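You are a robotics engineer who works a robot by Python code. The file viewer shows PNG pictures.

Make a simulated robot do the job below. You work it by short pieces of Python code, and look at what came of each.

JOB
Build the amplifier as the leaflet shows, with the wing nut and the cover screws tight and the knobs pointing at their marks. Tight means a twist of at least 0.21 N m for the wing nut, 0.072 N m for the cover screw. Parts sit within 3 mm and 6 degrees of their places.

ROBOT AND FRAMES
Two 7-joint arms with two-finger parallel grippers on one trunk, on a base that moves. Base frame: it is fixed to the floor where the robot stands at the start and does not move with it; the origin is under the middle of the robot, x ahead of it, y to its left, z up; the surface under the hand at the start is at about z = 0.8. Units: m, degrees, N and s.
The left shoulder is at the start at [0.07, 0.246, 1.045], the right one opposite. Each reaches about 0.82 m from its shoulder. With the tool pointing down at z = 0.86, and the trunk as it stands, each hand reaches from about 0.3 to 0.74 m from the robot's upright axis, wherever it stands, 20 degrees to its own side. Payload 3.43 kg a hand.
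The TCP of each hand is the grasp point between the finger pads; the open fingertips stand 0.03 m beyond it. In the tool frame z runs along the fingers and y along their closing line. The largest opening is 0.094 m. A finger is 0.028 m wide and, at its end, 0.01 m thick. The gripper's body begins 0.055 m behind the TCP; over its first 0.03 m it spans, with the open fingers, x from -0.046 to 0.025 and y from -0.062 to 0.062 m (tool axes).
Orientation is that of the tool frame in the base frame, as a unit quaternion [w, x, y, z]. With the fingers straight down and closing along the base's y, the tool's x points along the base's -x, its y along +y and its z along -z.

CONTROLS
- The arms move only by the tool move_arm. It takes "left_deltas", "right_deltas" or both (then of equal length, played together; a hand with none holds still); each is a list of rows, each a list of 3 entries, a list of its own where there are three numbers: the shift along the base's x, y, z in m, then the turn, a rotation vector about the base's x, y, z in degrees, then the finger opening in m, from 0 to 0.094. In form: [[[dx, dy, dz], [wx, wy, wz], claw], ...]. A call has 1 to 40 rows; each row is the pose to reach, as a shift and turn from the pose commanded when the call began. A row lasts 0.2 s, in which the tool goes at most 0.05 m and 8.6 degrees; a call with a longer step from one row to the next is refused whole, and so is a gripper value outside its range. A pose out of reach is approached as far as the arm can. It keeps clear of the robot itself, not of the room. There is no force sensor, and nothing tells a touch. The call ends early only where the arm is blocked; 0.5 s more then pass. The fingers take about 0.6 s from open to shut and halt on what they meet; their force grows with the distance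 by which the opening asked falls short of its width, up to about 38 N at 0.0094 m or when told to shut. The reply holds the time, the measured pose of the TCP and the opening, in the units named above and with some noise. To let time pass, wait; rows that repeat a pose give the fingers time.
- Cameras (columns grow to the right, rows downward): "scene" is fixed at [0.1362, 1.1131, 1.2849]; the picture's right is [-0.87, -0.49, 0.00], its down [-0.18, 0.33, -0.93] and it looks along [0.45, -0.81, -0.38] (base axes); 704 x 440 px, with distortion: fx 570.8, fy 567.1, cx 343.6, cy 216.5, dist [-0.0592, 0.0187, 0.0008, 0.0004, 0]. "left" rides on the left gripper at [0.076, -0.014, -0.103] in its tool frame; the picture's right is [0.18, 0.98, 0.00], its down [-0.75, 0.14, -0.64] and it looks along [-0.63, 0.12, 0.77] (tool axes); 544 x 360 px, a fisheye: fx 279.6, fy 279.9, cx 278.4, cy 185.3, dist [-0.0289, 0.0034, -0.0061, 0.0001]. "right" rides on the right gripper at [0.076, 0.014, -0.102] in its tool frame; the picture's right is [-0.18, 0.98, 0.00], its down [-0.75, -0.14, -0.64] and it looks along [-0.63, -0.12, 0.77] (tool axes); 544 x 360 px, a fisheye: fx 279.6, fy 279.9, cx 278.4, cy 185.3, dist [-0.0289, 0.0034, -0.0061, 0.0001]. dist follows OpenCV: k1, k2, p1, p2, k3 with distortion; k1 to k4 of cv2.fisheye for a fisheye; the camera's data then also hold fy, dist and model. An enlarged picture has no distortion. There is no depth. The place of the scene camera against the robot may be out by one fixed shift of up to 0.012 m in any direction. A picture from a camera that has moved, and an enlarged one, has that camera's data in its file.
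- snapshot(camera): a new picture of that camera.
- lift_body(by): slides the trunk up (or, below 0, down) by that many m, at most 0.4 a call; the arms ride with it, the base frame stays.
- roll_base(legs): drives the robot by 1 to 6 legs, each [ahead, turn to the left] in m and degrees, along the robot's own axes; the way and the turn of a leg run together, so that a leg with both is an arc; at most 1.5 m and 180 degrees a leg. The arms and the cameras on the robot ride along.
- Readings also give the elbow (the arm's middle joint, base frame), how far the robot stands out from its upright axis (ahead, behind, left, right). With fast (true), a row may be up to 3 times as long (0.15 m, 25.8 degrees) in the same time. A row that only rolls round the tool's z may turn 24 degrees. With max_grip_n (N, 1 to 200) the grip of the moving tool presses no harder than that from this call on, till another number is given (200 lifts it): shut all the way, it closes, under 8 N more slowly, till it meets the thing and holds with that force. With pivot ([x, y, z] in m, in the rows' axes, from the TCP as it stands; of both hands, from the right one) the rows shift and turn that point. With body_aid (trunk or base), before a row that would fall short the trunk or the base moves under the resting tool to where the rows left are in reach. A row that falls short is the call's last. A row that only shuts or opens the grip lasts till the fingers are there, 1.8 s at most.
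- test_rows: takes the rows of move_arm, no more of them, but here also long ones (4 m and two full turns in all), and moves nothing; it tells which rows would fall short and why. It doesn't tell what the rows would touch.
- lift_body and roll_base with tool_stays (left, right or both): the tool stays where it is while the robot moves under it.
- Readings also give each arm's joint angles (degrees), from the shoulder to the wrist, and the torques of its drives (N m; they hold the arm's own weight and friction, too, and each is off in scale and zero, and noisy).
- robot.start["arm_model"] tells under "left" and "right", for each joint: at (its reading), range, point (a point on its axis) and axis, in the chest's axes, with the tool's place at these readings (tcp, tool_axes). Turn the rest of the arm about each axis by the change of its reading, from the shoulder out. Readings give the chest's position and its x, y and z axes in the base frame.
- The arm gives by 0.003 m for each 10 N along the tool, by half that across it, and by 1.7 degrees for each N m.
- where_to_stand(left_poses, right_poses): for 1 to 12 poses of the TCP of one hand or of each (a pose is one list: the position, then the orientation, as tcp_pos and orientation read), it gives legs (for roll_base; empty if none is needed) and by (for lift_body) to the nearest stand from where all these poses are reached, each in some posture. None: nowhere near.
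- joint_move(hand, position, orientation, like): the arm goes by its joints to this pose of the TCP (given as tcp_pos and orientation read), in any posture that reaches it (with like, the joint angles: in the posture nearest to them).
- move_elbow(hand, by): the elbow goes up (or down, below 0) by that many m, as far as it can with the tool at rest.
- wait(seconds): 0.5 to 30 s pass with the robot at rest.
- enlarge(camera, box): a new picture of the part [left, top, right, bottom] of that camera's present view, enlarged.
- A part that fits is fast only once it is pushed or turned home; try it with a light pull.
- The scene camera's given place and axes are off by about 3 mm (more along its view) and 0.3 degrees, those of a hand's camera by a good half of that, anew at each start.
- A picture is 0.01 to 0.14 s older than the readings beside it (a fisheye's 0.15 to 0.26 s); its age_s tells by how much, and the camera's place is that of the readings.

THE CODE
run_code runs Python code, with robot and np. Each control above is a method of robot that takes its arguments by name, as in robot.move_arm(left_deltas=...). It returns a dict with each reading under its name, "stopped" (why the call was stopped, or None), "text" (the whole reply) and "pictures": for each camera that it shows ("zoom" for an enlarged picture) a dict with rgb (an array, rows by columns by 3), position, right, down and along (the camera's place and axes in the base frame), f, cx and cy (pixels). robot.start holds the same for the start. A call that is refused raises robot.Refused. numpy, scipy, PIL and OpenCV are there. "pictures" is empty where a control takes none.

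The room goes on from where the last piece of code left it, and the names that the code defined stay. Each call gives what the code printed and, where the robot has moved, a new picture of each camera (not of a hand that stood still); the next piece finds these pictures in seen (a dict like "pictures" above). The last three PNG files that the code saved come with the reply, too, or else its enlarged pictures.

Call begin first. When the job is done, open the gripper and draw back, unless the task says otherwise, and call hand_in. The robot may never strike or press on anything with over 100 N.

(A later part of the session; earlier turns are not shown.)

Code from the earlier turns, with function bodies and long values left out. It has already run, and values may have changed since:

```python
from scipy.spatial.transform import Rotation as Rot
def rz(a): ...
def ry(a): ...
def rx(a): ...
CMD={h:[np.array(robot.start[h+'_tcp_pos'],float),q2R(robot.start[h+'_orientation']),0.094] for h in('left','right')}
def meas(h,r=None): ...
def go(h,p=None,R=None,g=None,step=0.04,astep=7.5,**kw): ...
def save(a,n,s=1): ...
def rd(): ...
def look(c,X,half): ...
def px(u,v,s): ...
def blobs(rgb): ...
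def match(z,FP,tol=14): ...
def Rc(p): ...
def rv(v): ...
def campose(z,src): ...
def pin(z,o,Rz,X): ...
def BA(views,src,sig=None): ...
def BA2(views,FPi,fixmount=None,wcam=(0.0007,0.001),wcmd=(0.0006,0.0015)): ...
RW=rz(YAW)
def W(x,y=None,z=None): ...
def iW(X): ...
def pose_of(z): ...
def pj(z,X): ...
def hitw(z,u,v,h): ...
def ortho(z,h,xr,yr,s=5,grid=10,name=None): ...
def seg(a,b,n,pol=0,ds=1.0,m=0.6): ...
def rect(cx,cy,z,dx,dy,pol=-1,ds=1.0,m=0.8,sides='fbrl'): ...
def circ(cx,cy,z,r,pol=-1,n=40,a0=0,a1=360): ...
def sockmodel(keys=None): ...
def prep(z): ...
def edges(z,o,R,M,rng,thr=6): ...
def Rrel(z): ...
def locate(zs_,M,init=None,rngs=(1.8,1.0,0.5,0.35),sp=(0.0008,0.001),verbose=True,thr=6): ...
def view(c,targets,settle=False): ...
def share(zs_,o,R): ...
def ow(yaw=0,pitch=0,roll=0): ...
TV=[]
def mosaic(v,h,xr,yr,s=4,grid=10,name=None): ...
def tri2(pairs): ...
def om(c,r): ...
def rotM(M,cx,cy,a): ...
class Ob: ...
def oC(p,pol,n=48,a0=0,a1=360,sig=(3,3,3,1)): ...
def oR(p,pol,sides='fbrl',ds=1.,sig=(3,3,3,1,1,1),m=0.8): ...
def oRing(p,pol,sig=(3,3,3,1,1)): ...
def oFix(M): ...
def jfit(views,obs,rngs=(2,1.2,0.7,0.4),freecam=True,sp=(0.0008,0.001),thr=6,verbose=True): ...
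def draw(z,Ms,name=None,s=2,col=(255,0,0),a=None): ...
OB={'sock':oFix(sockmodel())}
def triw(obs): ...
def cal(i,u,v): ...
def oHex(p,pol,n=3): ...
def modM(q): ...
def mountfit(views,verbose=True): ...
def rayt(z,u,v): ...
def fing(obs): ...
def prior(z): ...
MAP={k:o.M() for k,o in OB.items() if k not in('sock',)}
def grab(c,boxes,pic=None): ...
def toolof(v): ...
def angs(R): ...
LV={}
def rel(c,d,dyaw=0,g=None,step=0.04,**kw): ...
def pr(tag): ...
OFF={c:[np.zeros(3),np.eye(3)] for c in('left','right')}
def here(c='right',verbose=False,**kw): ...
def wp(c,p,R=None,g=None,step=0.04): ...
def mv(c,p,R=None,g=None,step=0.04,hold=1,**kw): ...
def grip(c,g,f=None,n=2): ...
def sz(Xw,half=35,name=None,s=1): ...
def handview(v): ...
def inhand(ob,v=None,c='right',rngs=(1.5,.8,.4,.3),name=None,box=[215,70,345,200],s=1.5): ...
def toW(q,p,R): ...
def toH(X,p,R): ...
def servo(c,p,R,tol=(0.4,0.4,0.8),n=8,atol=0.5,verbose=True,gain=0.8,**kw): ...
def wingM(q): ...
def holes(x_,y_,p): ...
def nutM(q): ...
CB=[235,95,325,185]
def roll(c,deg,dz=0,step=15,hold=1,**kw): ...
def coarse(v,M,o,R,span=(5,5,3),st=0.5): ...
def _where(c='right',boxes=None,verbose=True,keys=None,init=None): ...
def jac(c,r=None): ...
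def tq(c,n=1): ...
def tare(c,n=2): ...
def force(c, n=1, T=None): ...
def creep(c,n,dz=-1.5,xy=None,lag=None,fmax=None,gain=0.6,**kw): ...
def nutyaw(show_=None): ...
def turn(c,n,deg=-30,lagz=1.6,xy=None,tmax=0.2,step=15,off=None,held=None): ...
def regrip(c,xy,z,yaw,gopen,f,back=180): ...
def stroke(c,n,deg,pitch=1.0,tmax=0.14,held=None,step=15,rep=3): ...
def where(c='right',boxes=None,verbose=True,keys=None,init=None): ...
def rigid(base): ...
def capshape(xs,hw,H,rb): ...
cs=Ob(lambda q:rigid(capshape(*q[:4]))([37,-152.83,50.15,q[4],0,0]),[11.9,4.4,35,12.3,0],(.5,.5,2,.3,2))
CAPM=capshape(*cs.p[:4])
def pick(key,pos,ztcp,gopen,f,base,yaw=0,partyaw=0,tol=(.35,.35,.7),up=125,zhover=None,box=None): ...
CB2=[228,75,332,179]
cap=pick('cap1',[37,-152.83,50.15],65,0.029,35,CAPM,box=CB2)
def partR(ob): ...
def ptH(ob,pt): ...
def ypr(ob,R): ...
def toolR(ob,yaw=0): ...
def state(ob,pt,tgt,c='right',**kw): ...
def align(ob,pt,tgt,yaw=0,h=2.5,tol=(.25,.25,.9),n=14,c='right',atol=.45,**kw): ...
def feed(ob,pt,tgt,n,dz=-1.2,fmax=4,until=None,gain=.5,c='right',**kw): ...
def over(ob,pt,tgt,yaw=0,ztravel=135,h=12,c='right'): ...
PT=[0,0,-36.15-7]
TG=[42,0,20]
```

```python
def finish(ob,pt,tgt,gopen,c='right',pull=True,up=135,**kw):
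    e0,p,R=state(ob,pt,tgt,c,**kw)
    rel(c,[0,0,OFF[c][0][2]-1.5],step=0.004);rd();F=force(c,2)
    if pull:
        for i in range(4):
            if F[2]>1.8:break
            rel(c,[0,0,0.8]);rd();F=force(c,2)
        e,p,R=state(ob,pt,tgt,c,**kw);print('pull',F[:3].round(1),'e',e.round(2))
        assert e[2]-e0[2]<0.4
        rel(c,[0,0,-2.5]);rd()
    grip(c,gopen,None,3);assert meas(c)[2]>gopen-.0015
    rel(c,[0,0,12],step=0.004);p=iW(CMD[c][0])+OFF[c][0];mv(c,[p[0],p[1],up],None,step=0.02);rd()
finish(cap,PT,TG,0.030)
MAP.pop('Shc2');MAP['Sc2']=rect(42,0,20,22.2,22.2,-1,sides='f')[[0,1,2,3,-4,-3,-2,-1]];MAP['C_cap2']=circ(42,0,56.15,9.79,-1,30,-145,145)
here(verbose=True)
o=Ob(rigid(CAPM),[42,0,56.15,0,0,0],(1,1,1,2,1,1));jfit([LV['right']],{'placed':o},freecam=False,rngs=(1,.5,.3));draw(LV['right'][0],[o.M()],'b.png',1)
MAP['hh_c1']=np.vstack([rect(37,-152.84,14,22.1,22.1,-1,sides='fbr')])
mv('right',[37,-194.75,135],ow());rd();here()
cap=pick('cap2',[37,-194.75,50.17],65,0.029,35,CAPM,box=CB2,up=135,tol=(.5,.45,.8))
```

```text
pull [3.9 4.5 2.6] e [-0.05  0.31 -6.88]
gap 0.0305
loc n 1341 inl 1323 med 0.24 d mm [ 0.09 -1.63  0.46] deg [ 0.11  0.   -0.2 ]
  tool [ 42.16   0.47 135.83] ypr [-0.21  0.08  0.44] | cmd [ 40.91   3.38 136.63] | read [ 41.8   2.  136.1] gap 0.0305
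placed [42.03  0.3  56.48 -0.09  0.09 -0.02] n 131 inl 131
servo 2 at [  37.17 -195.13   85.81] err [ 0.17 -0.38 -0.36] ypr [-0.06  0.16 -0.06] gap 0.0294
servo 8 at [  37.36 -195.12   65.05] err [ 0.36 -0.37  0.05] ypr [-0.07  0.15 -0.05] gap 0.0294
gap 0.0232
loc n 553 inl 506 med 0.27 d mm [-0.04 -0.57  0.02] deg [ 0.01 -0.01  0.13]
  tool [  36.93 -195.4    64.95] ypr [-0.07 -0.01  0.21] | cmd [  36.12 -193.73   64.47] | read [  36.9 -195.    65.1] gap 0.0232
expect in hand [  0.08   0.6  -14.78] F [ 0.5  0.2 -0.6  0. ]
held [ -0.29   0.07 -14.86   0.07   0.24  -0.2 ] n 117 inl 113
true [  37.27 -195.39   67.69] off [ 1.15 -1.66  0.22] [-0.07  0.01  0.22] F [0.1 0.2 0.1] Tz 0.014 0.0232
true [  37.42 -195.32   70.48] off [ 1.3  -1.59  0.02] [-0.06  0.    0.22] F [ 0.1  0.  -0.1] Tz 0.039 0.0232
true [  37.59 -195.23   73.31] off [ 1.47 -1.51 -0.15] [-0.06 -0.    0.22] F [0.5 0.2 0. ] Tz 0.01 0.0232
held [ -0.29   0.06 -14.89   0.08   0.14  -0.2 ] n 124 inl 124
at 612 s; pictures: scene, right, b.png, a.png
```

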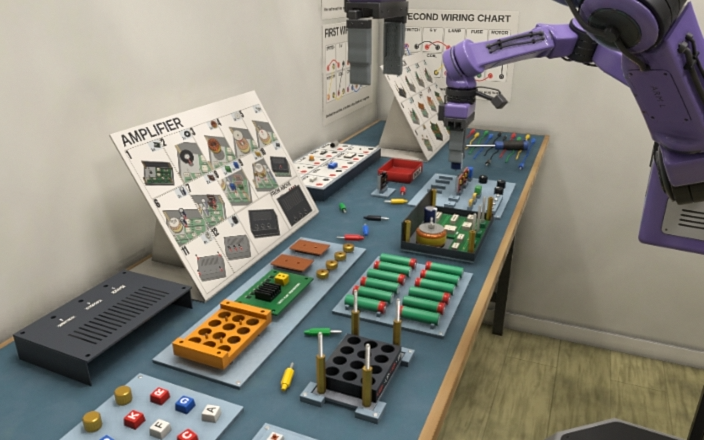

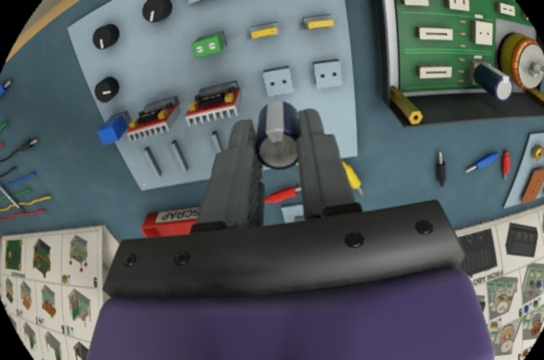

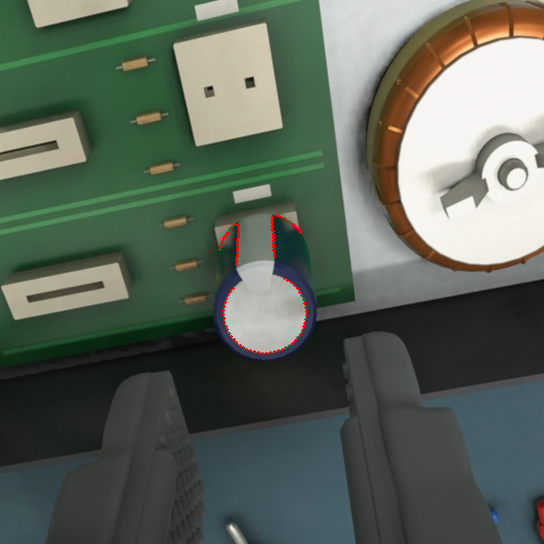

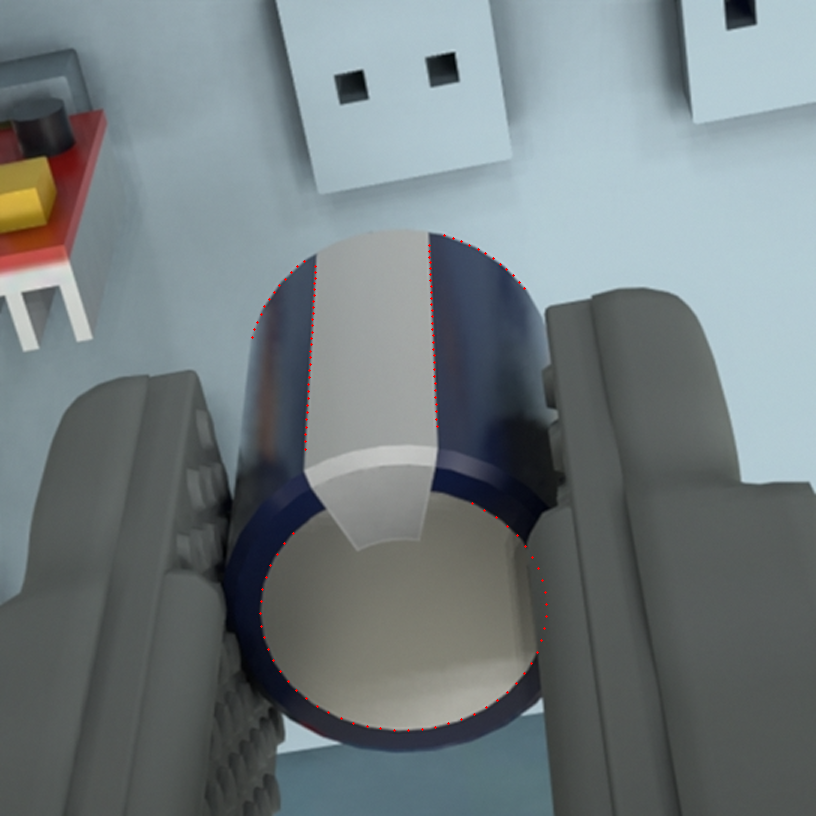

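```python
MAP['hh_c2']=rect(37,-194.78,14,22.1,22.1,-1,sides='fbr')
def push(ob,pt,tgt,depth,fmax=26,fend=16,c='right',n=16,**kw):
    e,p,R=state(ob,pt,tgt,c,**kw);F=force(c);home=0
    for i in range(n):
        r=rel(c,[np.clip(-.08*F[0],-.4,.4),np.clip(-.08*F[1],-.4,.4),-1.5],step=0.003);rd();e,p,R=state(ob,pt,tgt,c,**kw);F=force(c)
        print('e',e.round(2),'offz',OFF[c][0][2].round(2),ypr(ob,R).round(2),'F',F[:3].round(1),meas(c)[2])
        if r['stopped'] or -F[2]>fmax or (e[2]<-depth+.35 and -F[2]>fend):break
    return e,F
TG=[0,0,20]
over(cap,PT,TG);align(cap,PT,TG,h=1.8,tol=(.35,.35,.9),n=12);tare('right',3)
e,F=feed(cap,PT,TG,6,until=-2.5)
if e[2]<-1 and abs(e[:2]).max()<.6:e,F=push(cap,PT,TG,7)
inhand(cap,box=CB2,rngs=(.8,.5,.3),name='a.png',s=1);sz([0,0,25],15,'b.png');
```

```text
align 1 err [-0.22 -0.01  0.86] part ypr [-0.15  0.15  0.03] tcp [ 0.2 -0.2 80.7]
e [ 0.   -1.03  1.46] offz -0.33 [-0.17  0.16  0.03] F [-0.   0.2 -0.6] 0.0232
e [ 0.01 -0.82  0.3 ] offz -0.3 [-0.15  0.17  0.04] F [ 0.4  0.1 -0.9] 0.0232
e [-0.01 -0.11 -0.51] offz 0.09 [-0.16  0.08 -0.03] F [-0.8  1.1 -1.7] 0.0232
e [-0.03 -0.02 -1.14] offz 0.66 [-0.17 -0.24  0.1 ] F [-2.5 -0.4 -3. ] 0.0232
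e [-0.02 -0.08 -1.65] offz 1.36 [-0.17 -0.31  0.12] F [-2.8 -0.4 -5. ] 0.0232
e [-0.02 -0.05 -1.84] offz 2.67 [-0.16 -0.14  0.05] F [-0.8  0.6 -5.9] 0.0232
e [-0.03 -0.02 -2.49] offz 3.51 [-0.18 -0.36  0.14] F [-2.8 -0.1 -8.6] 0.0232
e [-0.03  0.06 -3.4 ] offz 4.1 [-0.18 -0.22  0.1 ] F [ -0.9   1.  -10.3] 0.0232
e [-0.03  0.08 -3.74] offz 5.27 [-0.18 -0.41  0.15] F [ -2.8  -0.2 -10.9] 0.0232
e [-0.02  0.05 -6.28] offz 4.22 [-0.17 -0.39  0.15] F [ -2.1   0.2 -11.7] 0.0232
e [-0.03  0.07 -6.88] offz 5.12 [-0.19 -0.24  0.1 ] F [ -1.    0.7 -12.8] 0.0232
e [-0.03  0.07 -6.89] offz 6.61 [-0.18 -0.23  0.08] F [ -0.9   0.9 -13.1] 0.0232
e [-0.03  0.07 -6.91] offz 8.1 [-0.19 -0.23  0.09] F [ -0.8   1.4 -16.2] 0.0232
held [ -0.29   0.05 -14.86   0.05   0.13  -0.18] n 119 inl 117
at 632 s; pictures: scene, right, a.png, b.png
```

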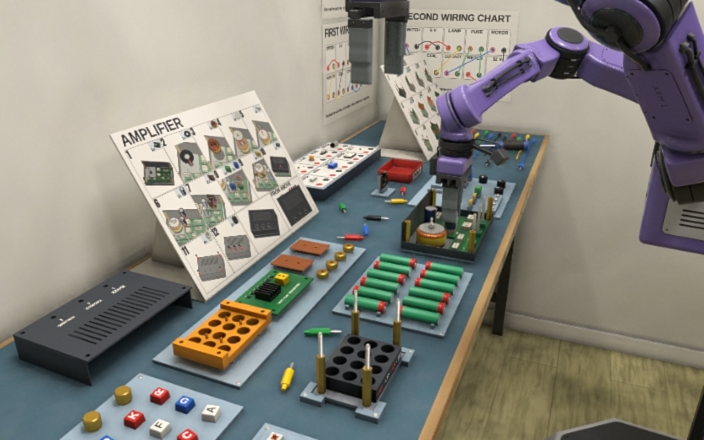

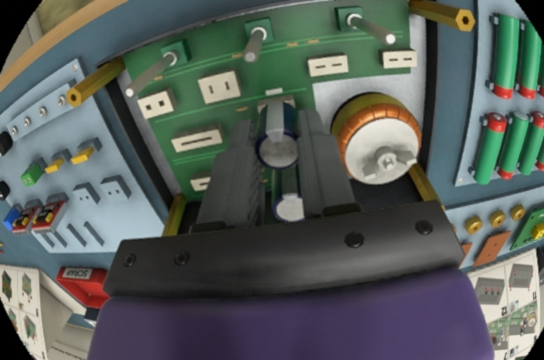

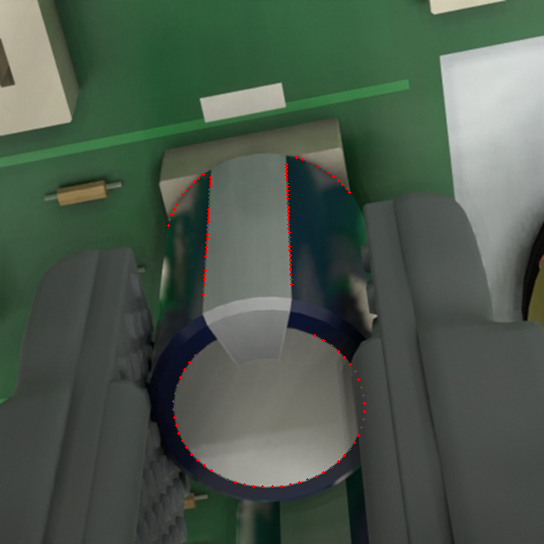

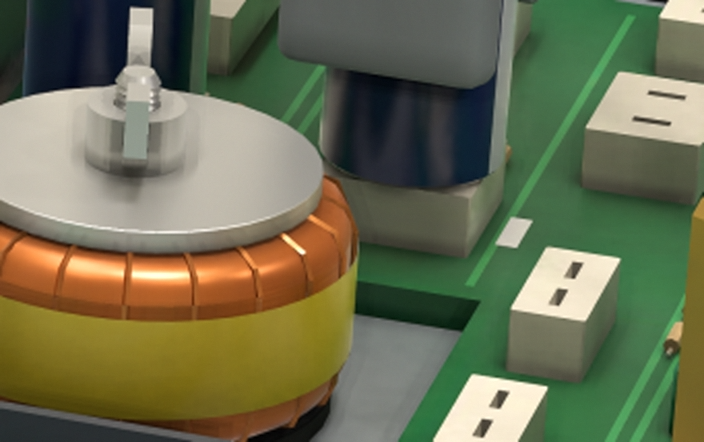

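```python
finish(cap,PT,TG,0.030)
MAP.pop('Shc1');MAP['Sc1']=rect(0,0,20,22.2,22.2,-1,sides='f')[[0,1,2,3,-4,-3,-2,-1]];MAP['C_cap1']=circ(0,0,56.15,9.79,-1,30,-145,145);MAP.pop('Sc2');MAP.pop('C_w2')
mv('right',[35,-246.6,135],ow(),0.045);rd();here();mv('right',[35,-246.6,88],ow());servo('right',[35,-246.6,88],ow(),tol=(1,1,1.5))
v=view('right',[([35,-246.6,32],55)]);share(v,LV['right'][0]['o'],LV['right'][0]['Rf'])
def comb():
    M=modM([0.8,0,0,0]);return M
def modshape(q):
    xf,H,xh,zc0,zc1=q
    return np.vstack([comb(),seg([xf,-20,-18],[xf,-20,-34],[0,-1,0],0),seg([xf,20,-18],[xf,20,-34],[0,1,0],0),seg([xf,-19,-H],[xf,-11,-H],[0,0,-1],0),seg([xf,11,-H],[xf,19,-H],[0,0,-1],0)])
ms=Ob(lambda q:rigid(modshape([*q,0,0,0]))([35.02,-246.64,50,0,0,0]),[-.8,36],(.2,1))
hm=oR([35,-246.64,14,10,34,0],-1,sides='f',sig=(1,.01,.1,.1,.01,.01))
jfit([v]+TV,{'ms':ms,'hm':hm},freecam=False,rngs=(1,.6,.4));draw(v[0],[ms.M(),hm.M()],'a.png',1.8);
```

```text
pull [-1.9 -1.   3.9] e [-0.05  0.06 -6.88]
gap 0.0308
servo 1 at [  34.47 -246.39   88.23] err [-0.53  0.21  0.23] ypr [-0.06  0.09 -0.11] gap 0.0453
ms [-0.81 35.87] n 1512 inl 1267
hm [  35.   -246.64   14.06   10.     34.     -0.  ] n 250 inl 231
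at 648 s; pictures: scene, right, a.png
```

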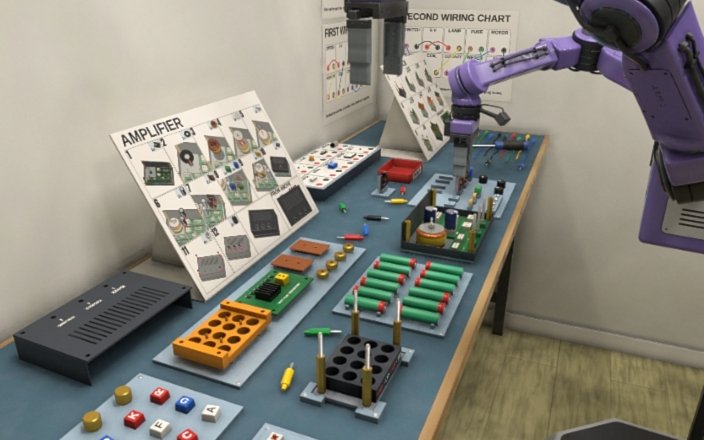

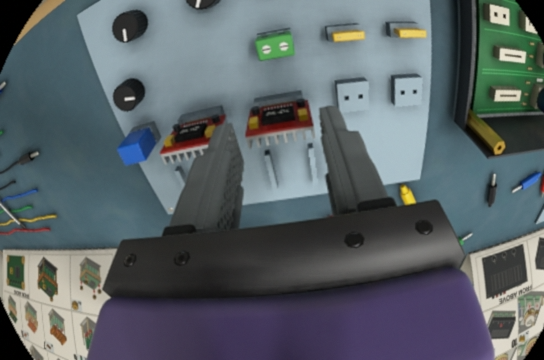

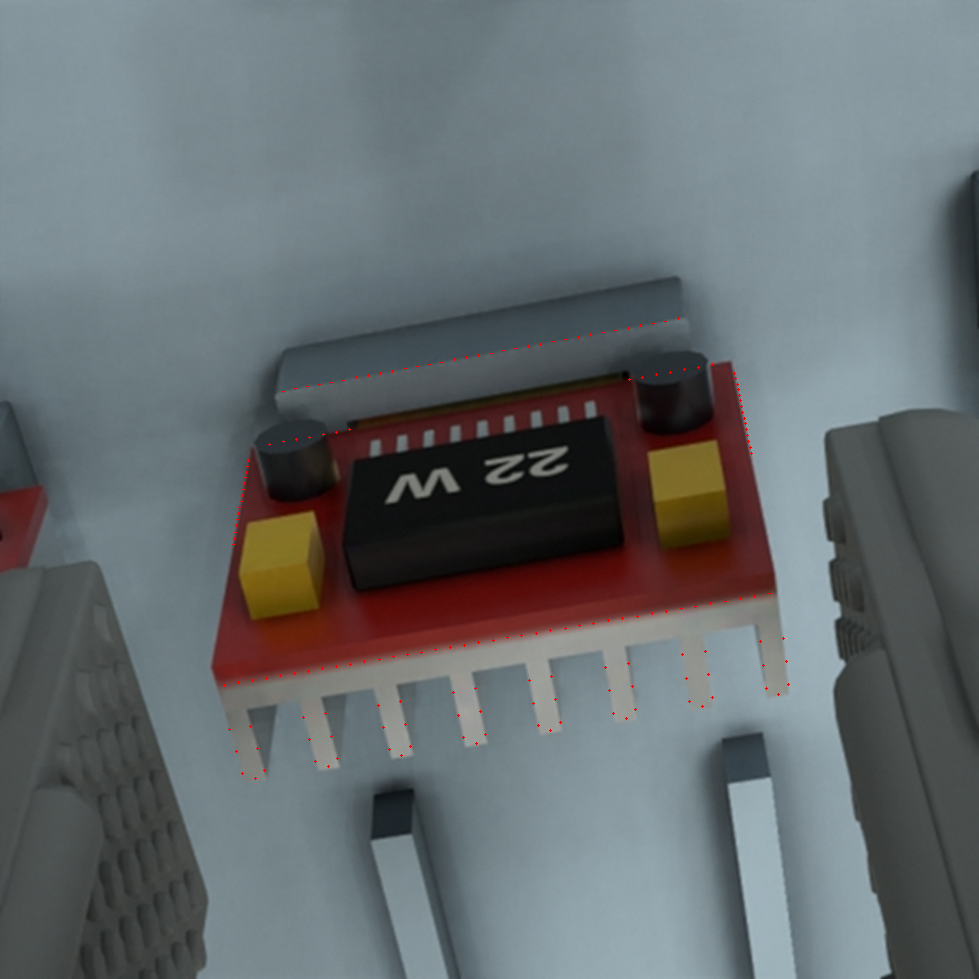

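```python
def hitx(z,u,v,xp):
    o,R=pose_of(z);d=RW.T@R@np.array([(u-z['cx'])/z['f'],(v-z['cy'])/z['f'],1]);o=iW(o);return o+d*(xp-o[0])/d[0]
c0=np.array([35.02,-246.64,50])
for n,(u,v_),xp in [('chip back top',(355,588),34.2),('chip front top',(343,541),30.2),('chip front bot',(355,460),30.2),('yel back top',(250,618),34.2),('yel front top',(239,569),30.2),('yel front top2',(312,559),30.2),('yel bot',(245,522),30.2)]:
    print(n,(hitx(v[0],*px(u,v_,1.8),xp)-c0).round(1))
def modshape2(q):
    zt,xf,zb,hw,zy,xy,y0,y1,zyb=q
    o=[seg([-.8,-hw,zt],[-.8,hw,zt],[0,0,1],0),seg([xf,-hw,zb],[xf,hw,zb],[0,0,-1],0,2.5),seg([xf,-hw,zt-.5],[xf,-hw,zt-9.5],[0,-1,0],0),seg([xf,hw,zt-.5],[xf,hw,zt-9.5],[0,1,0],0)]
    o=[np.vstack([np.r_[np.array(a)+(np.array(b)-a)*t,(np.array(b)-a)/np.linalg.norm(np.array(b)-a),nn,pol] for t in np.linspace(.12,.88,k)]) for a,b,nn,pol,k in
       [([-.8,-hw,zt],[-.8,hw,zt],[0,0,1],0,16),([xf,-hw,zb],[xf,hw,zb],[0,0,-1],0,16)]+
       [e for s in(-1,1) for e in [([-.8,s*y0,zy],[-.8,s*y1,zy],[0,0,1],-1,6),([xy,s*y0,zyb],[xy,s*y1,zyb],[0,0,-1],-1,6),([xy,s*y0,zy],[xy,s*y0,zyb],[0,-s,0],-1,6),([xy,s*y1,zy],[xy,s*y1,zyb],[0,s,0],-1,6)]]]
    return np.vstack(o)
a=hitx(v[0],*px(355,588,1.8),34.2)-c0;b=hitx(v[0],*px(355,460,1.8),30.2)-c0;y=hitx(v[0],*px(250,618,1.8),34.2)-c0;yb=hitx(v[0],*px(245,522,1.8),30.2)-c0
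ms2=Ob(lambda q:rigid(modshape2(q))([*c0,0,0,0]),[a[2],-4.8,b[2],10,y[2],-4.8,12,17,yb[2]],(1,.5,1,.1,1,.5,.5,.5,1))
jfit([v]+TV,{'ms2':ms2},freecam=False,rngs=(.8,.6,.4))
MODM=np.vstack([modshape([-.8,35.9,0,0,0]),modshape2(ms2.p)]);draw(v[0],[ms2.M()],'b.png',1.5)
MAP['h_m1']=rect(35,-246.64,14,10.1,34,-1,sides='f');MAP['h_m2']=rect(35,-304.54,14,10.1,34,-1,sides='f')
CB3=[220,65,340,185]
mod=pick('m1',list(c0),64,0.045,35,MODM,box=CB3,up=135,tol=(.6,.45,.8))
sz(iW(meas('right')[0])-[0,0,35],15,'c.png');
```

```text
chip back top [-0.8 -9.9 -8. ]
chip front top [-4.8 -9.8 -7.6]
chip front bot [ -4.8  -9.5 -20.8]
yel back top [ -0.8 -17.6  -6.2]
yel front top [ -4.8 -17.4  -6. ]
yel front top2 [ -4.8 -12.   -5.6]
yel bot [ -4.8 -17.5 -13.4]
ms2 [ -7.15  -4.88 -20.63  10.    -5.91  -4.48  12.42  16.55 -14.06] n 854 inl 715
servo 1 at [  35.26 -247.17   86.14] err [ 0.24 -0.53  0.14] ypr [-0.06  0.07 -0.1 ] gap 0.0453
servo 1 at [  35.29 -246.82   64.32] err [ 0.27 -0.18  0.32] ypr [-0.06  0.06 -0.09] gap 0.0453
gap 0.039
loc n 571 inl 531 med 0.31 d mm [0.78 0.27 1.39] deg [0.12 0.02 0.06]
  tool [  35.5  -246.84   64.17] ypr [-0.06  0.03 -0.07] | cmd [  33.07 -246.07   63.89] | read [  34.7 -248.3   64.7] gap 0.039
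expect in hand [ -0.48   0.22 -14.17] F [ 0.  -0.1 -0.5 -0. ]
held [ -0.3   -0.   -14.14   0.15   0.12   0.2 ] n 144 inl 126
true [  35.21 -245.92   67.03] off [2.15 0.15 0.14] [-0.06  0.03 -0.1 ] F [ 0.1 -0.   0.6] Tz -0.012 0.039
true [  34.87 -247.2    69.77] off [ 1.81 -1.13 -0.13] [-0.06  0.03 -0.07] F [ 0.4  0.2 -0.2] Tz 0.004 0.039
true [  34.99 -247.13   73.81] off [ 1.93 -1.06  0.91] [-0.06  0.04 -0.06] F [ 0.2 -0.1 -0.6] Tz -0.021 0.039
held [ -0.34   0.   -14.09   0.15   0.09   0.23] n 136 inl 122
at 659 s; pictures: scene, right, b.png, a.png, c.png
```

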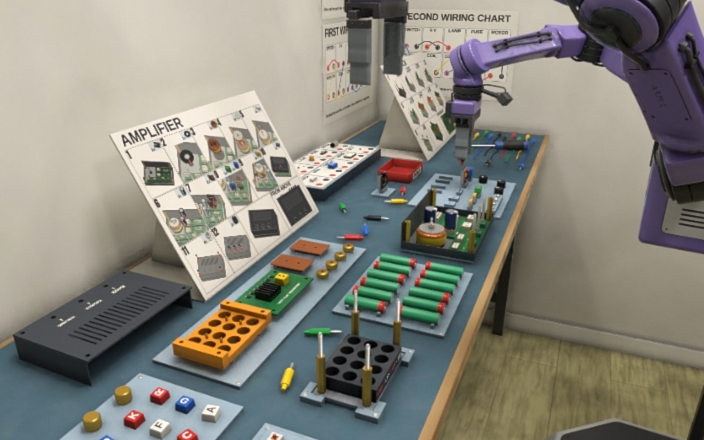

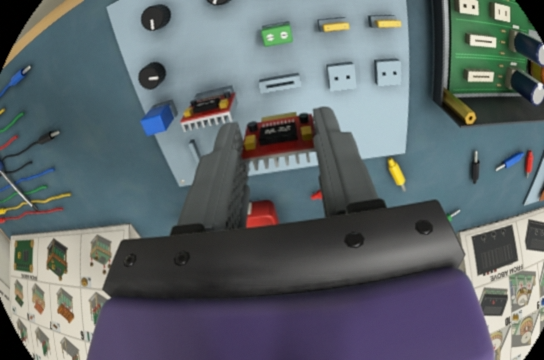

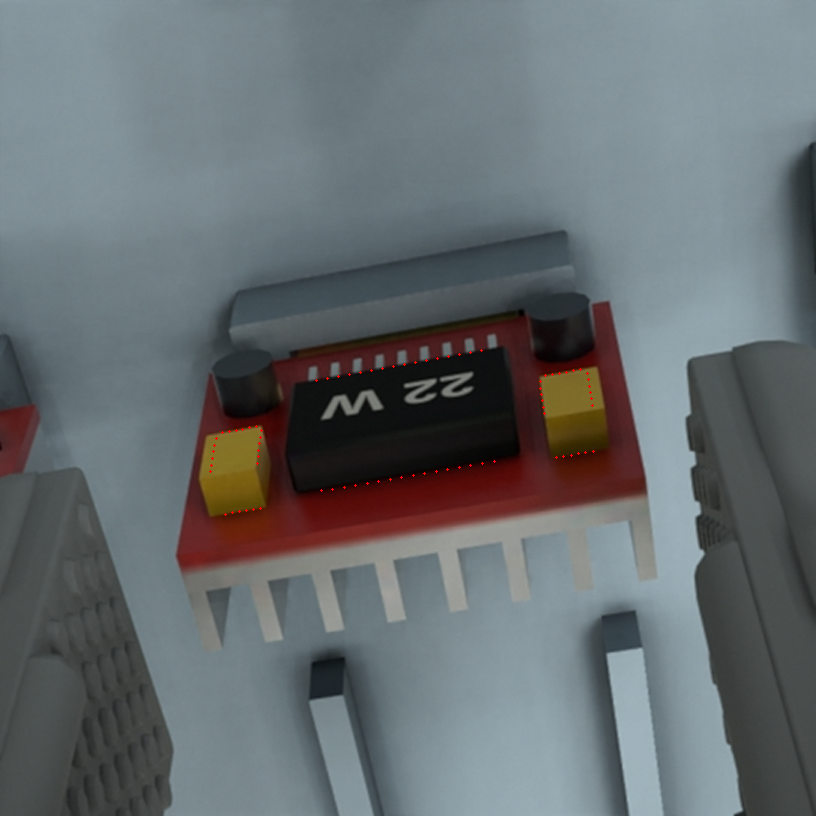

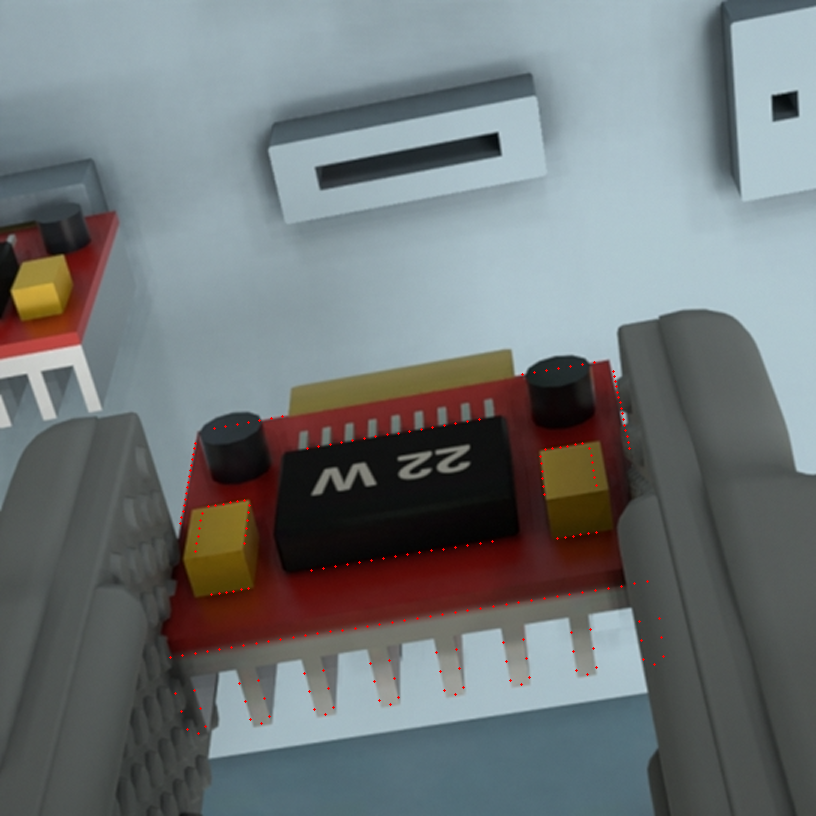

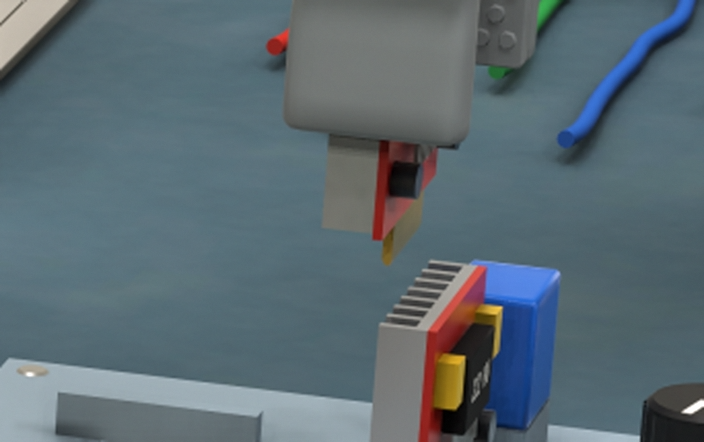

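```python
MAP['hh_m1']=np.vstack([rect(35,-246.64,14,10.1,34.1,-1,sides='b')])
PT=[0,0,-36-7];TG=[40,-56,20]
over(mod,PT,TG);align(mod,PT,TG,h=1.8,tol=(.35,.35,.9),n=12);tare('right',3)
save(grab('right',[CB3])[0]['rgb'],'c.png')
e,F=feed(mod,PT,TG,6,until=-2.5)
if e[2]<-1 and abs(e[:2]).max()<.6:e,F=push(mod,PT,TG,7)
inhand(mod,box=CB3,rngs=(.8,.5,.3),name='a.png',s=1);sz([40,-56,35],15,'b.png');
```

```text
align 3 err [ 0.19 -0.08 -0.19] part ypr [-0.1   0.1   0.12] tcp [ 40.6 -56.1  78.7]
e [0.38 0.03 1.39] offz 0.74 [-0.1   0.1   0.11] F [0.4 0.  0.2] 0.039
e [ 0.06 -0.09 -0.19] offz 0.37 [-0.1   0.03  0.15] F [-0.4 -0.2 -2.5] 0.039
e [ 0.06 -0.09 -0.34] offz 1.41 [-0.11  0.06  0.13] F [-0.2  0.3 -3.5] 0.039
e [ 0.06 -0.06 -0.91] offz 2.04 [-0.11  0.05  0.13] F [-0.2  0.2 -4.1] 0.039
held [ -0.2   -0.03 -14.19   0.14   0.53   0.15] n 158 inl 134
at 671 s; pictures: scene, right, c.png, a.png, b.png
```

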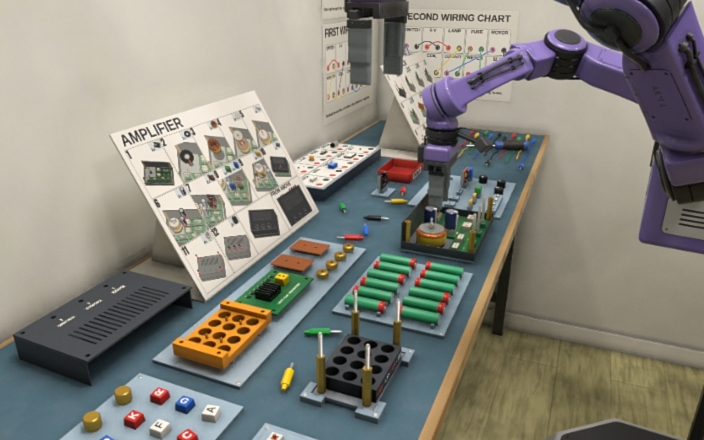

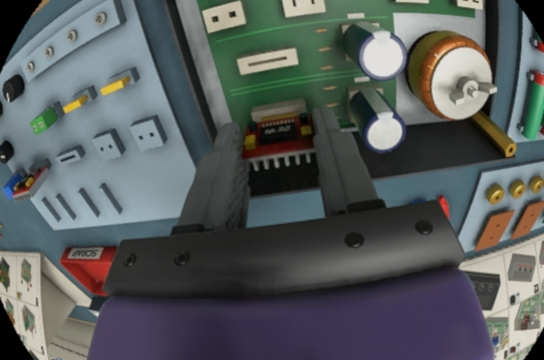

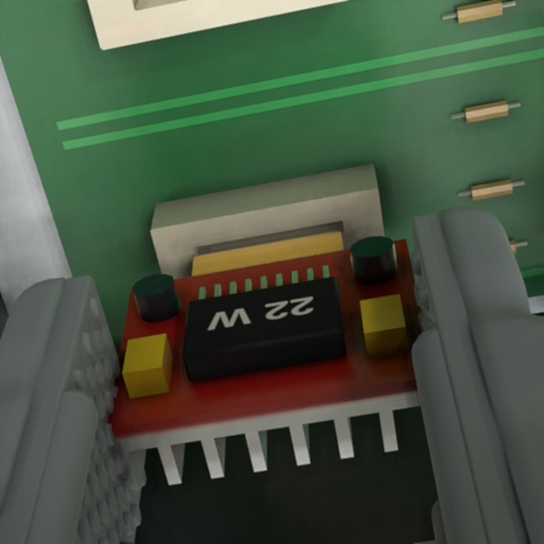

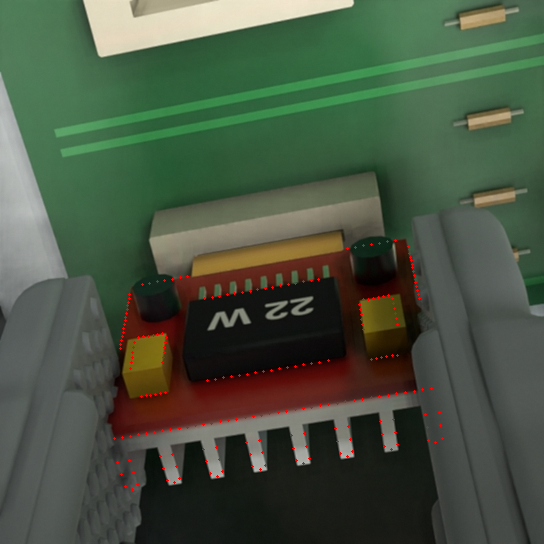

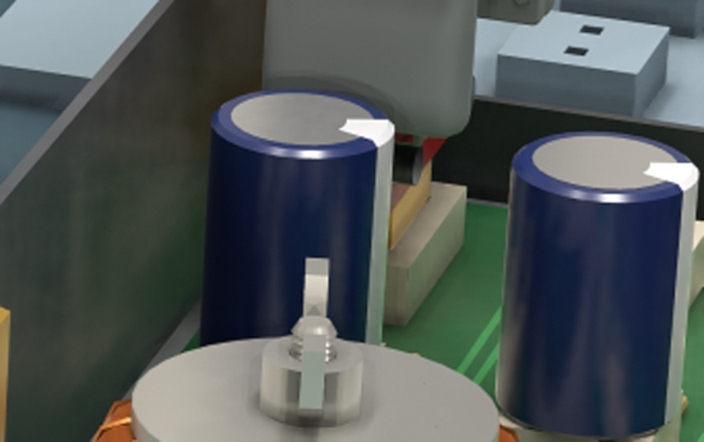

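```python
e,F=push(mod,PT,TG,7,fmax=30,fend=20,n=18)
inhand(mod,box=CB3,rngs=(.8,.5,.3),name='a.png',s=1);sz([40,-56,35],15,'b.png');
```

```text
e [-0.13 -0.14 -1.4 ] offz 3.16 [-0.16  0.26  0.14] F [-1.8 -0.7 -6.4] 0.039
e [-0.14 -0.16 -1.75] offz 4.31 [-0.18  0.19  0.18] F [-1.6 -0.2 -9.4] 0.039
e [-0.14 -0.19 -2.49] offz 5.08 [-0.2   0.18  0.2 ] F [-2.1 -0.1 -9.7] 0.039
e [-0.13 -0.16 -3.02] offz 6.04 [-0.17  0.29  0.11] F [ -0.2   0.7 -12.3] 0.039
e [-0.12 -0.14 -3.44] offz 7.12 [-0.16  0.3   0.21] F [  0.6  -0.4 -14.6] 0.039
e [-0.12 -0.12 -3.99] offz 8.07 [-0.19  0.23  0.13] F [ -0.    1.1 -16.2] 0.039
e [-0.14 -0.06 -7.02] offz 6.55 [-0.19  0.13  0.16] F [ -1.9  -0.1 -13.4] 0.039
e [-0.14 -0.06 -7.03] offz 8.03 [-0.22  0.05  0.18] F [ -2.3  -0.2 -16.9] 0.039
e [-0.13 -0.05 -7.04] offz 9.53 [-0.21  0.11  0.14] F [ -0.5   1.5 -21.1] 0.039
held [ -0.15  -0.03 -14.25   0.12   0.52   0.11] n 163 inl 142
at 679 s; pictures: scene, right, a.png, b.png
```

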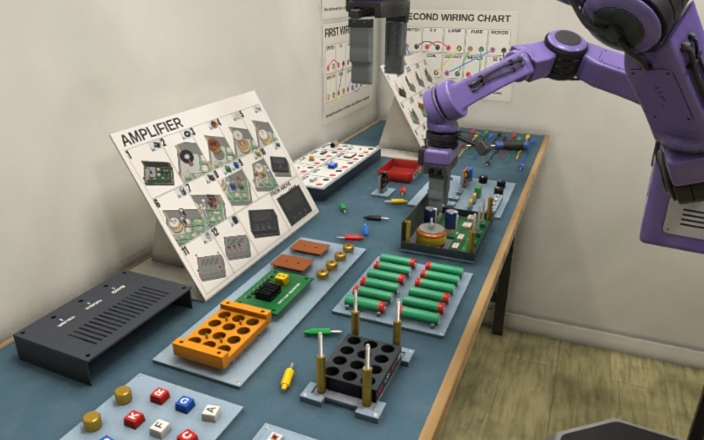

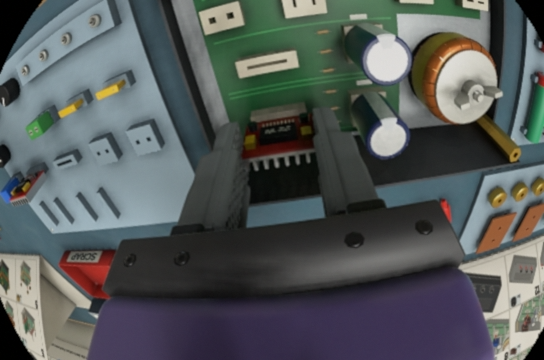

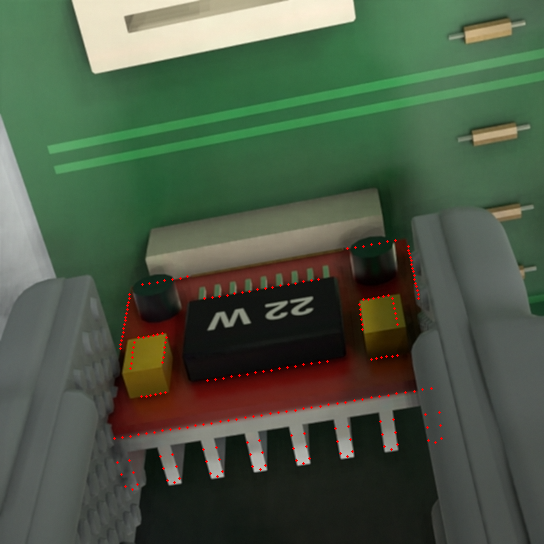

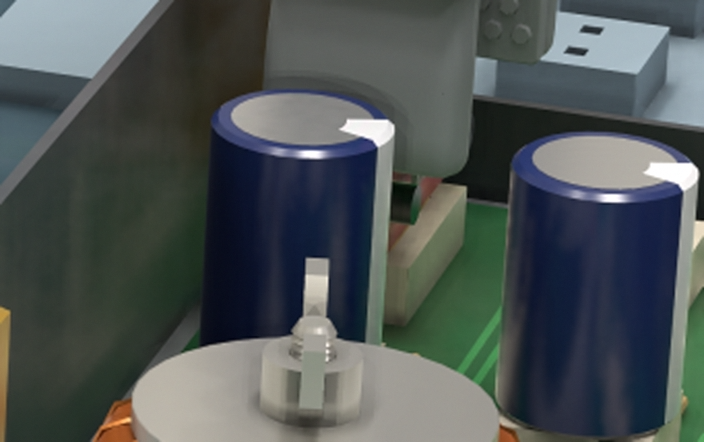

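```python
finish(mod,PT,TG,0.044)
MAP.pop('Shm2');MAP['Sm2']=rect(40,-56,20,10.2,34.2,-1,sides='f')
mv('right',[35,-304.5,135],ow(),0.045);rd();here()
mod=pick('m2',[35,-304.54,50.05],64,0.045,35,MODM,box=CB3,up=135,tol=(.6,.45,.8))
MAP['hh_m2']=np.vstack([rect(35,-304.54,14,10.1,34.1,-1,sides='b')])
TG=[4,-56,20]
over(mod,PT,TG);align(mod,PT,TG,h=1.8,tol=(.35,.35,.9),n=12);tare('right',3)
e,F=feed(mod,PT,TG,6,until=-2.5)
save(grab('right',[CB3])[0]['rgb'],'b.png')
```

```text
pull [ 1.6 -1.8  2.4] e [-0.1  -0.09 -7.06]
gap 0.0438
servo 3 at [  35.35 -304.6    86.74] err [ 0.35 -0.06  0.69] ypr [-0.11 -0.09  0.11] gap 0.0449
servo 1 at [  35.41 -304.78   64.03] err [ 0.41 -0.24  0.03] ypr [-0.12 -0.11  0.11] gap 0.0449
gap 0.0389
loc n 507 inl 484 med 0.26 d mm [0.27 0.98 0.14] deg [-0.    0.09  0.05]
  tool [  35.57 -304.72   63.89] ypr [-0.12 -0.12  0.12] | cmd [  33.27 -303.45   63.35] | read [  34.  -304.7   63.8] gap 0.0389
expect in hand [ -0.54   0.15 -13.84] F [ 0.1 -0.2 -0.1 -0. ]
held [ -0.3    0.05 -13.96   0.16  -0.03  -0.1 ] n 115 inl 101
true [  34.8  -305.15   65.62] off [ 1.53 -1.7  -0.73] [-0.12 -0.14  0.12] F [ 0.1 -0.1  0.1] Tz 0.014 0.0389
true [  34.96 -305.09   69.67] off [ 1.69 -1.65  0.32] [-0.12 -0.11  0.12] F [ 0.2 -0.2  0.2] Tz 0.005 0.0389
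true [  35.11 -305.07   72.46] off [ 1.84 -1.63  0.11] [-0.12 -0.11  0.12] F [ 0.1 -0.2  0.2] Tz -0.011 0.0389
held [ -0.27  -0.02 -14.01   0.23  -0.03   0.02] n 135 inl 119
align 4 err [0.05 0.2  0.79] part ypr [-0.13  0.06 -0.11] tcp [  4.4 -55.7  79.6]
e [-0.77 -0.08  1.24] offz 0.34 [-0.14  0.08 -0.1 ] F [ 0.2  0.5 -0.9] 0.0389
e [-0.11  0.17  0.24] offz 0.54 [-0.15 -0.03 -0.1 ] F [-1.3  0.1 -1.4] 0.0389
e [-0.09  0.24 -0.18] offz 1.31 [-0.15  0.04 -0.12] F [-0.5  0.2 -2.3] 0.0389
e [-0.07 -0.01 -0.91] offz 1.79 [-0.16  0.11  0.02] F [ 0.2 -1.5 -2.5] 0.0389
e [-0.08 -0.03 -1.16] offz 2.74 [-0.18  0.04 -0.07] F [ 0.1  0.1 -4.9] 0.0389
at 721 s; pictures: scene, right, a.png, b.png
```

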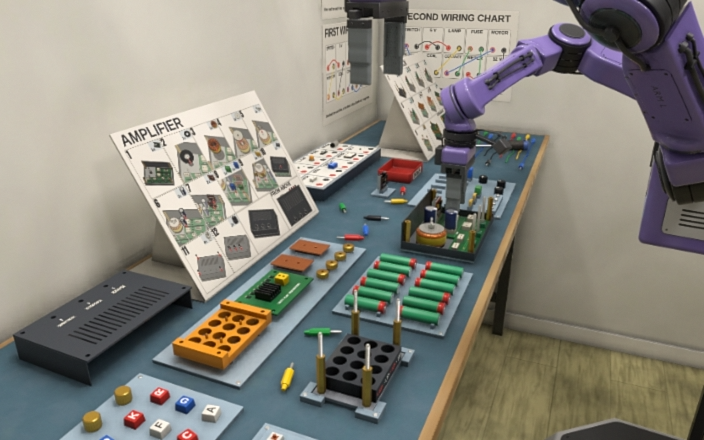

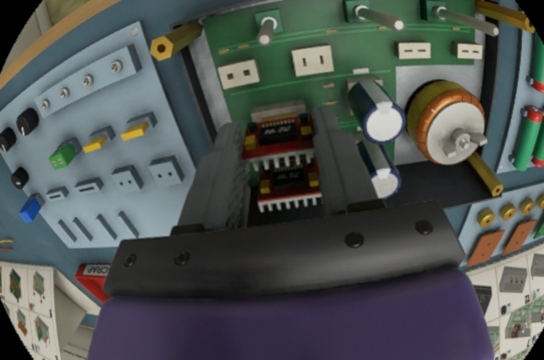

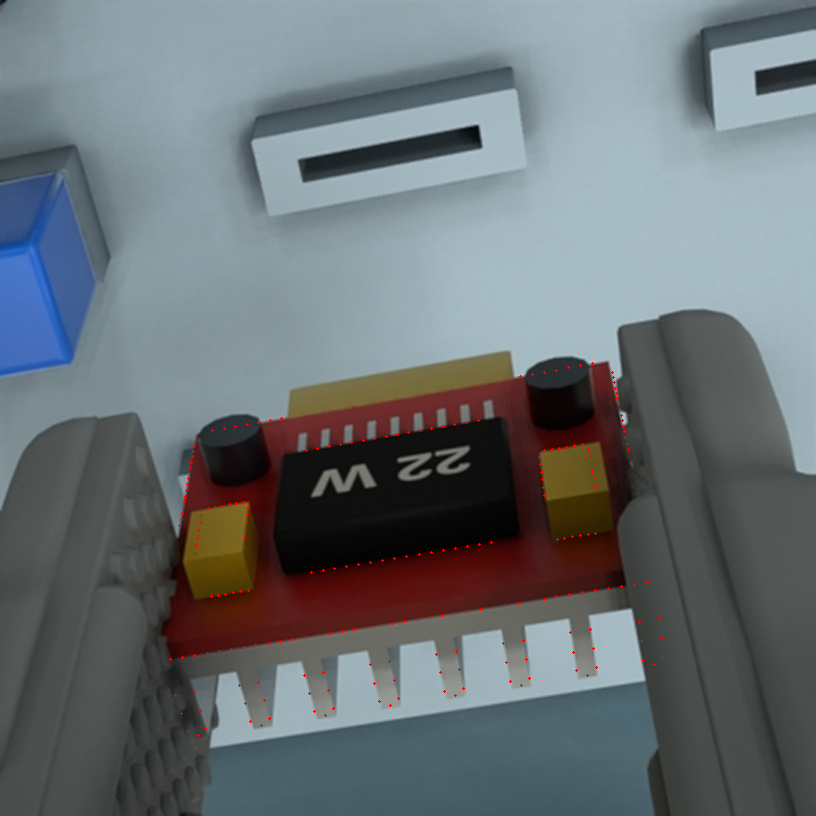

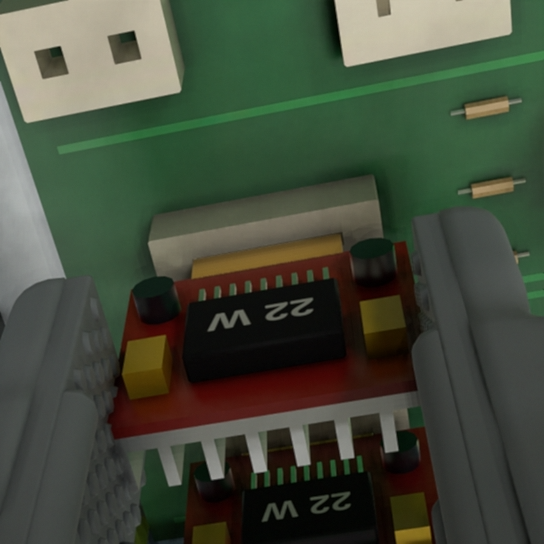

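```python
e,F=push(mod,PT,TG,7,fmax=30,fend=19,n=18);assert e[2]<-6.6
finish(mod,PT,TG,0.044)
MAP.pop('Shm1');MAP['Sm1']=rect(4,-56,20,10.2,34.2,-1,sides='f');MAP.pop('Sm2')
here(verbose=True)
om_={'m1':Ob(rigid(MODM),[4,-56,56,0,0,0],(1,1,1,2,1,1)),'m2':Ob(rigid(MODM),[40,-56,56,0,0,0],(1,1,1,2,1,1))}
v=view('right',[([20,-56,45],55)]);share(v,LV['right'][0]['o'],LV['right'][0]['Rf']);jfit([v],om_,freecam=False,rngs=(1,.5,.3));draw(v[0],[o.M() for o in om_.values()],'b.png',1)
mv('right',[-9,-240.6,135],ow(),0.027);rd();here();mv('right',[-9,-240.6,70],ow());servo('right',[-9,-240.6,70],ow(),tol=(1,1,1.5))
v=view('right',[([-9,-240.6,22],45)]);share(v,LV['right'][0]['o'],LV['right'][0]['Rf']);draw(v[0],[OB['term'].M(),rect(-9,-240.65,14,14,22)],'a.png',1.6);
```

```text
e [-0.08 -0.06 -1.48] offz 3.91 [-0.16  0.05  0.04] F [ 0.2 -1.1 -7.1] 0.0389
e [-0.07  0.05 -2.52] offz 4.38 [-0.19  0.13 -0.14] F [ 1.7  1.2 -9.7] 0.0389
e [-0.07  0.06 -2.8 ] offz 5.6 [-0.16 -0.01  0.03] F [  0.4  -0.8 -11.2] 0.0389
e [-0.07  0.04 -3.57] offz 6.33 [-0.18 -0.16 -0.07] F [ -0.    0.7 -14.1] 0.0389
e [-0.08 -0.12 -6.67] offz 4.73 [-0.16 -0.02  0.02] F [  0.6  -0.6 -11.7] 0.0389
e [-0.08 -0.13 -6.97] offz 5.93 [-0.18 -0.12  0.  ] F [ -0.1   0.2 -13.6] 0.0389
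e [-0.08 -0.12 -7.  ] offz 7.4 [-0.2  -0.2   0.04] F [  0.    1.2 -18. ] 0.0389
e [-0.07 -0.11 -7.02] offz 8.88 [-0.21 -0.27  0.06] F [ -0.1   1.5 -22.4] 0.0389
pull [0.9 0.6 2.4] e [-0.09 -0.12 -7.01]
gap 0.0439
loc n 1041 inl 1023 med 0.25 d mm [-0.38 -1.85  0.4 ] deg [ 0.03 -0.03 -0.18]
  tool [  4.75 -55.78 136.03] ypr [-0.39 -0.3  -0.05] | cmd [  3.07 -53.1  135.89] | read [  3.6 -53.6 134.8] gap 0.0439
m1 [  4.19 -56.18  55.74  -0.24   0.21   0.04] n 200 inl 186
m2 [ 40.26 -56.14  55.63  -0.16   0.21   0.01] n 179 inl 162
servo 0 at [  -9.96 -241.09   69.75] err [-0.96 -0.49 -0.25] ypr [-0.25  0.02  0.04] gap 0.0267
at 742 s; pictures: scene, right, b.png, a.png
```

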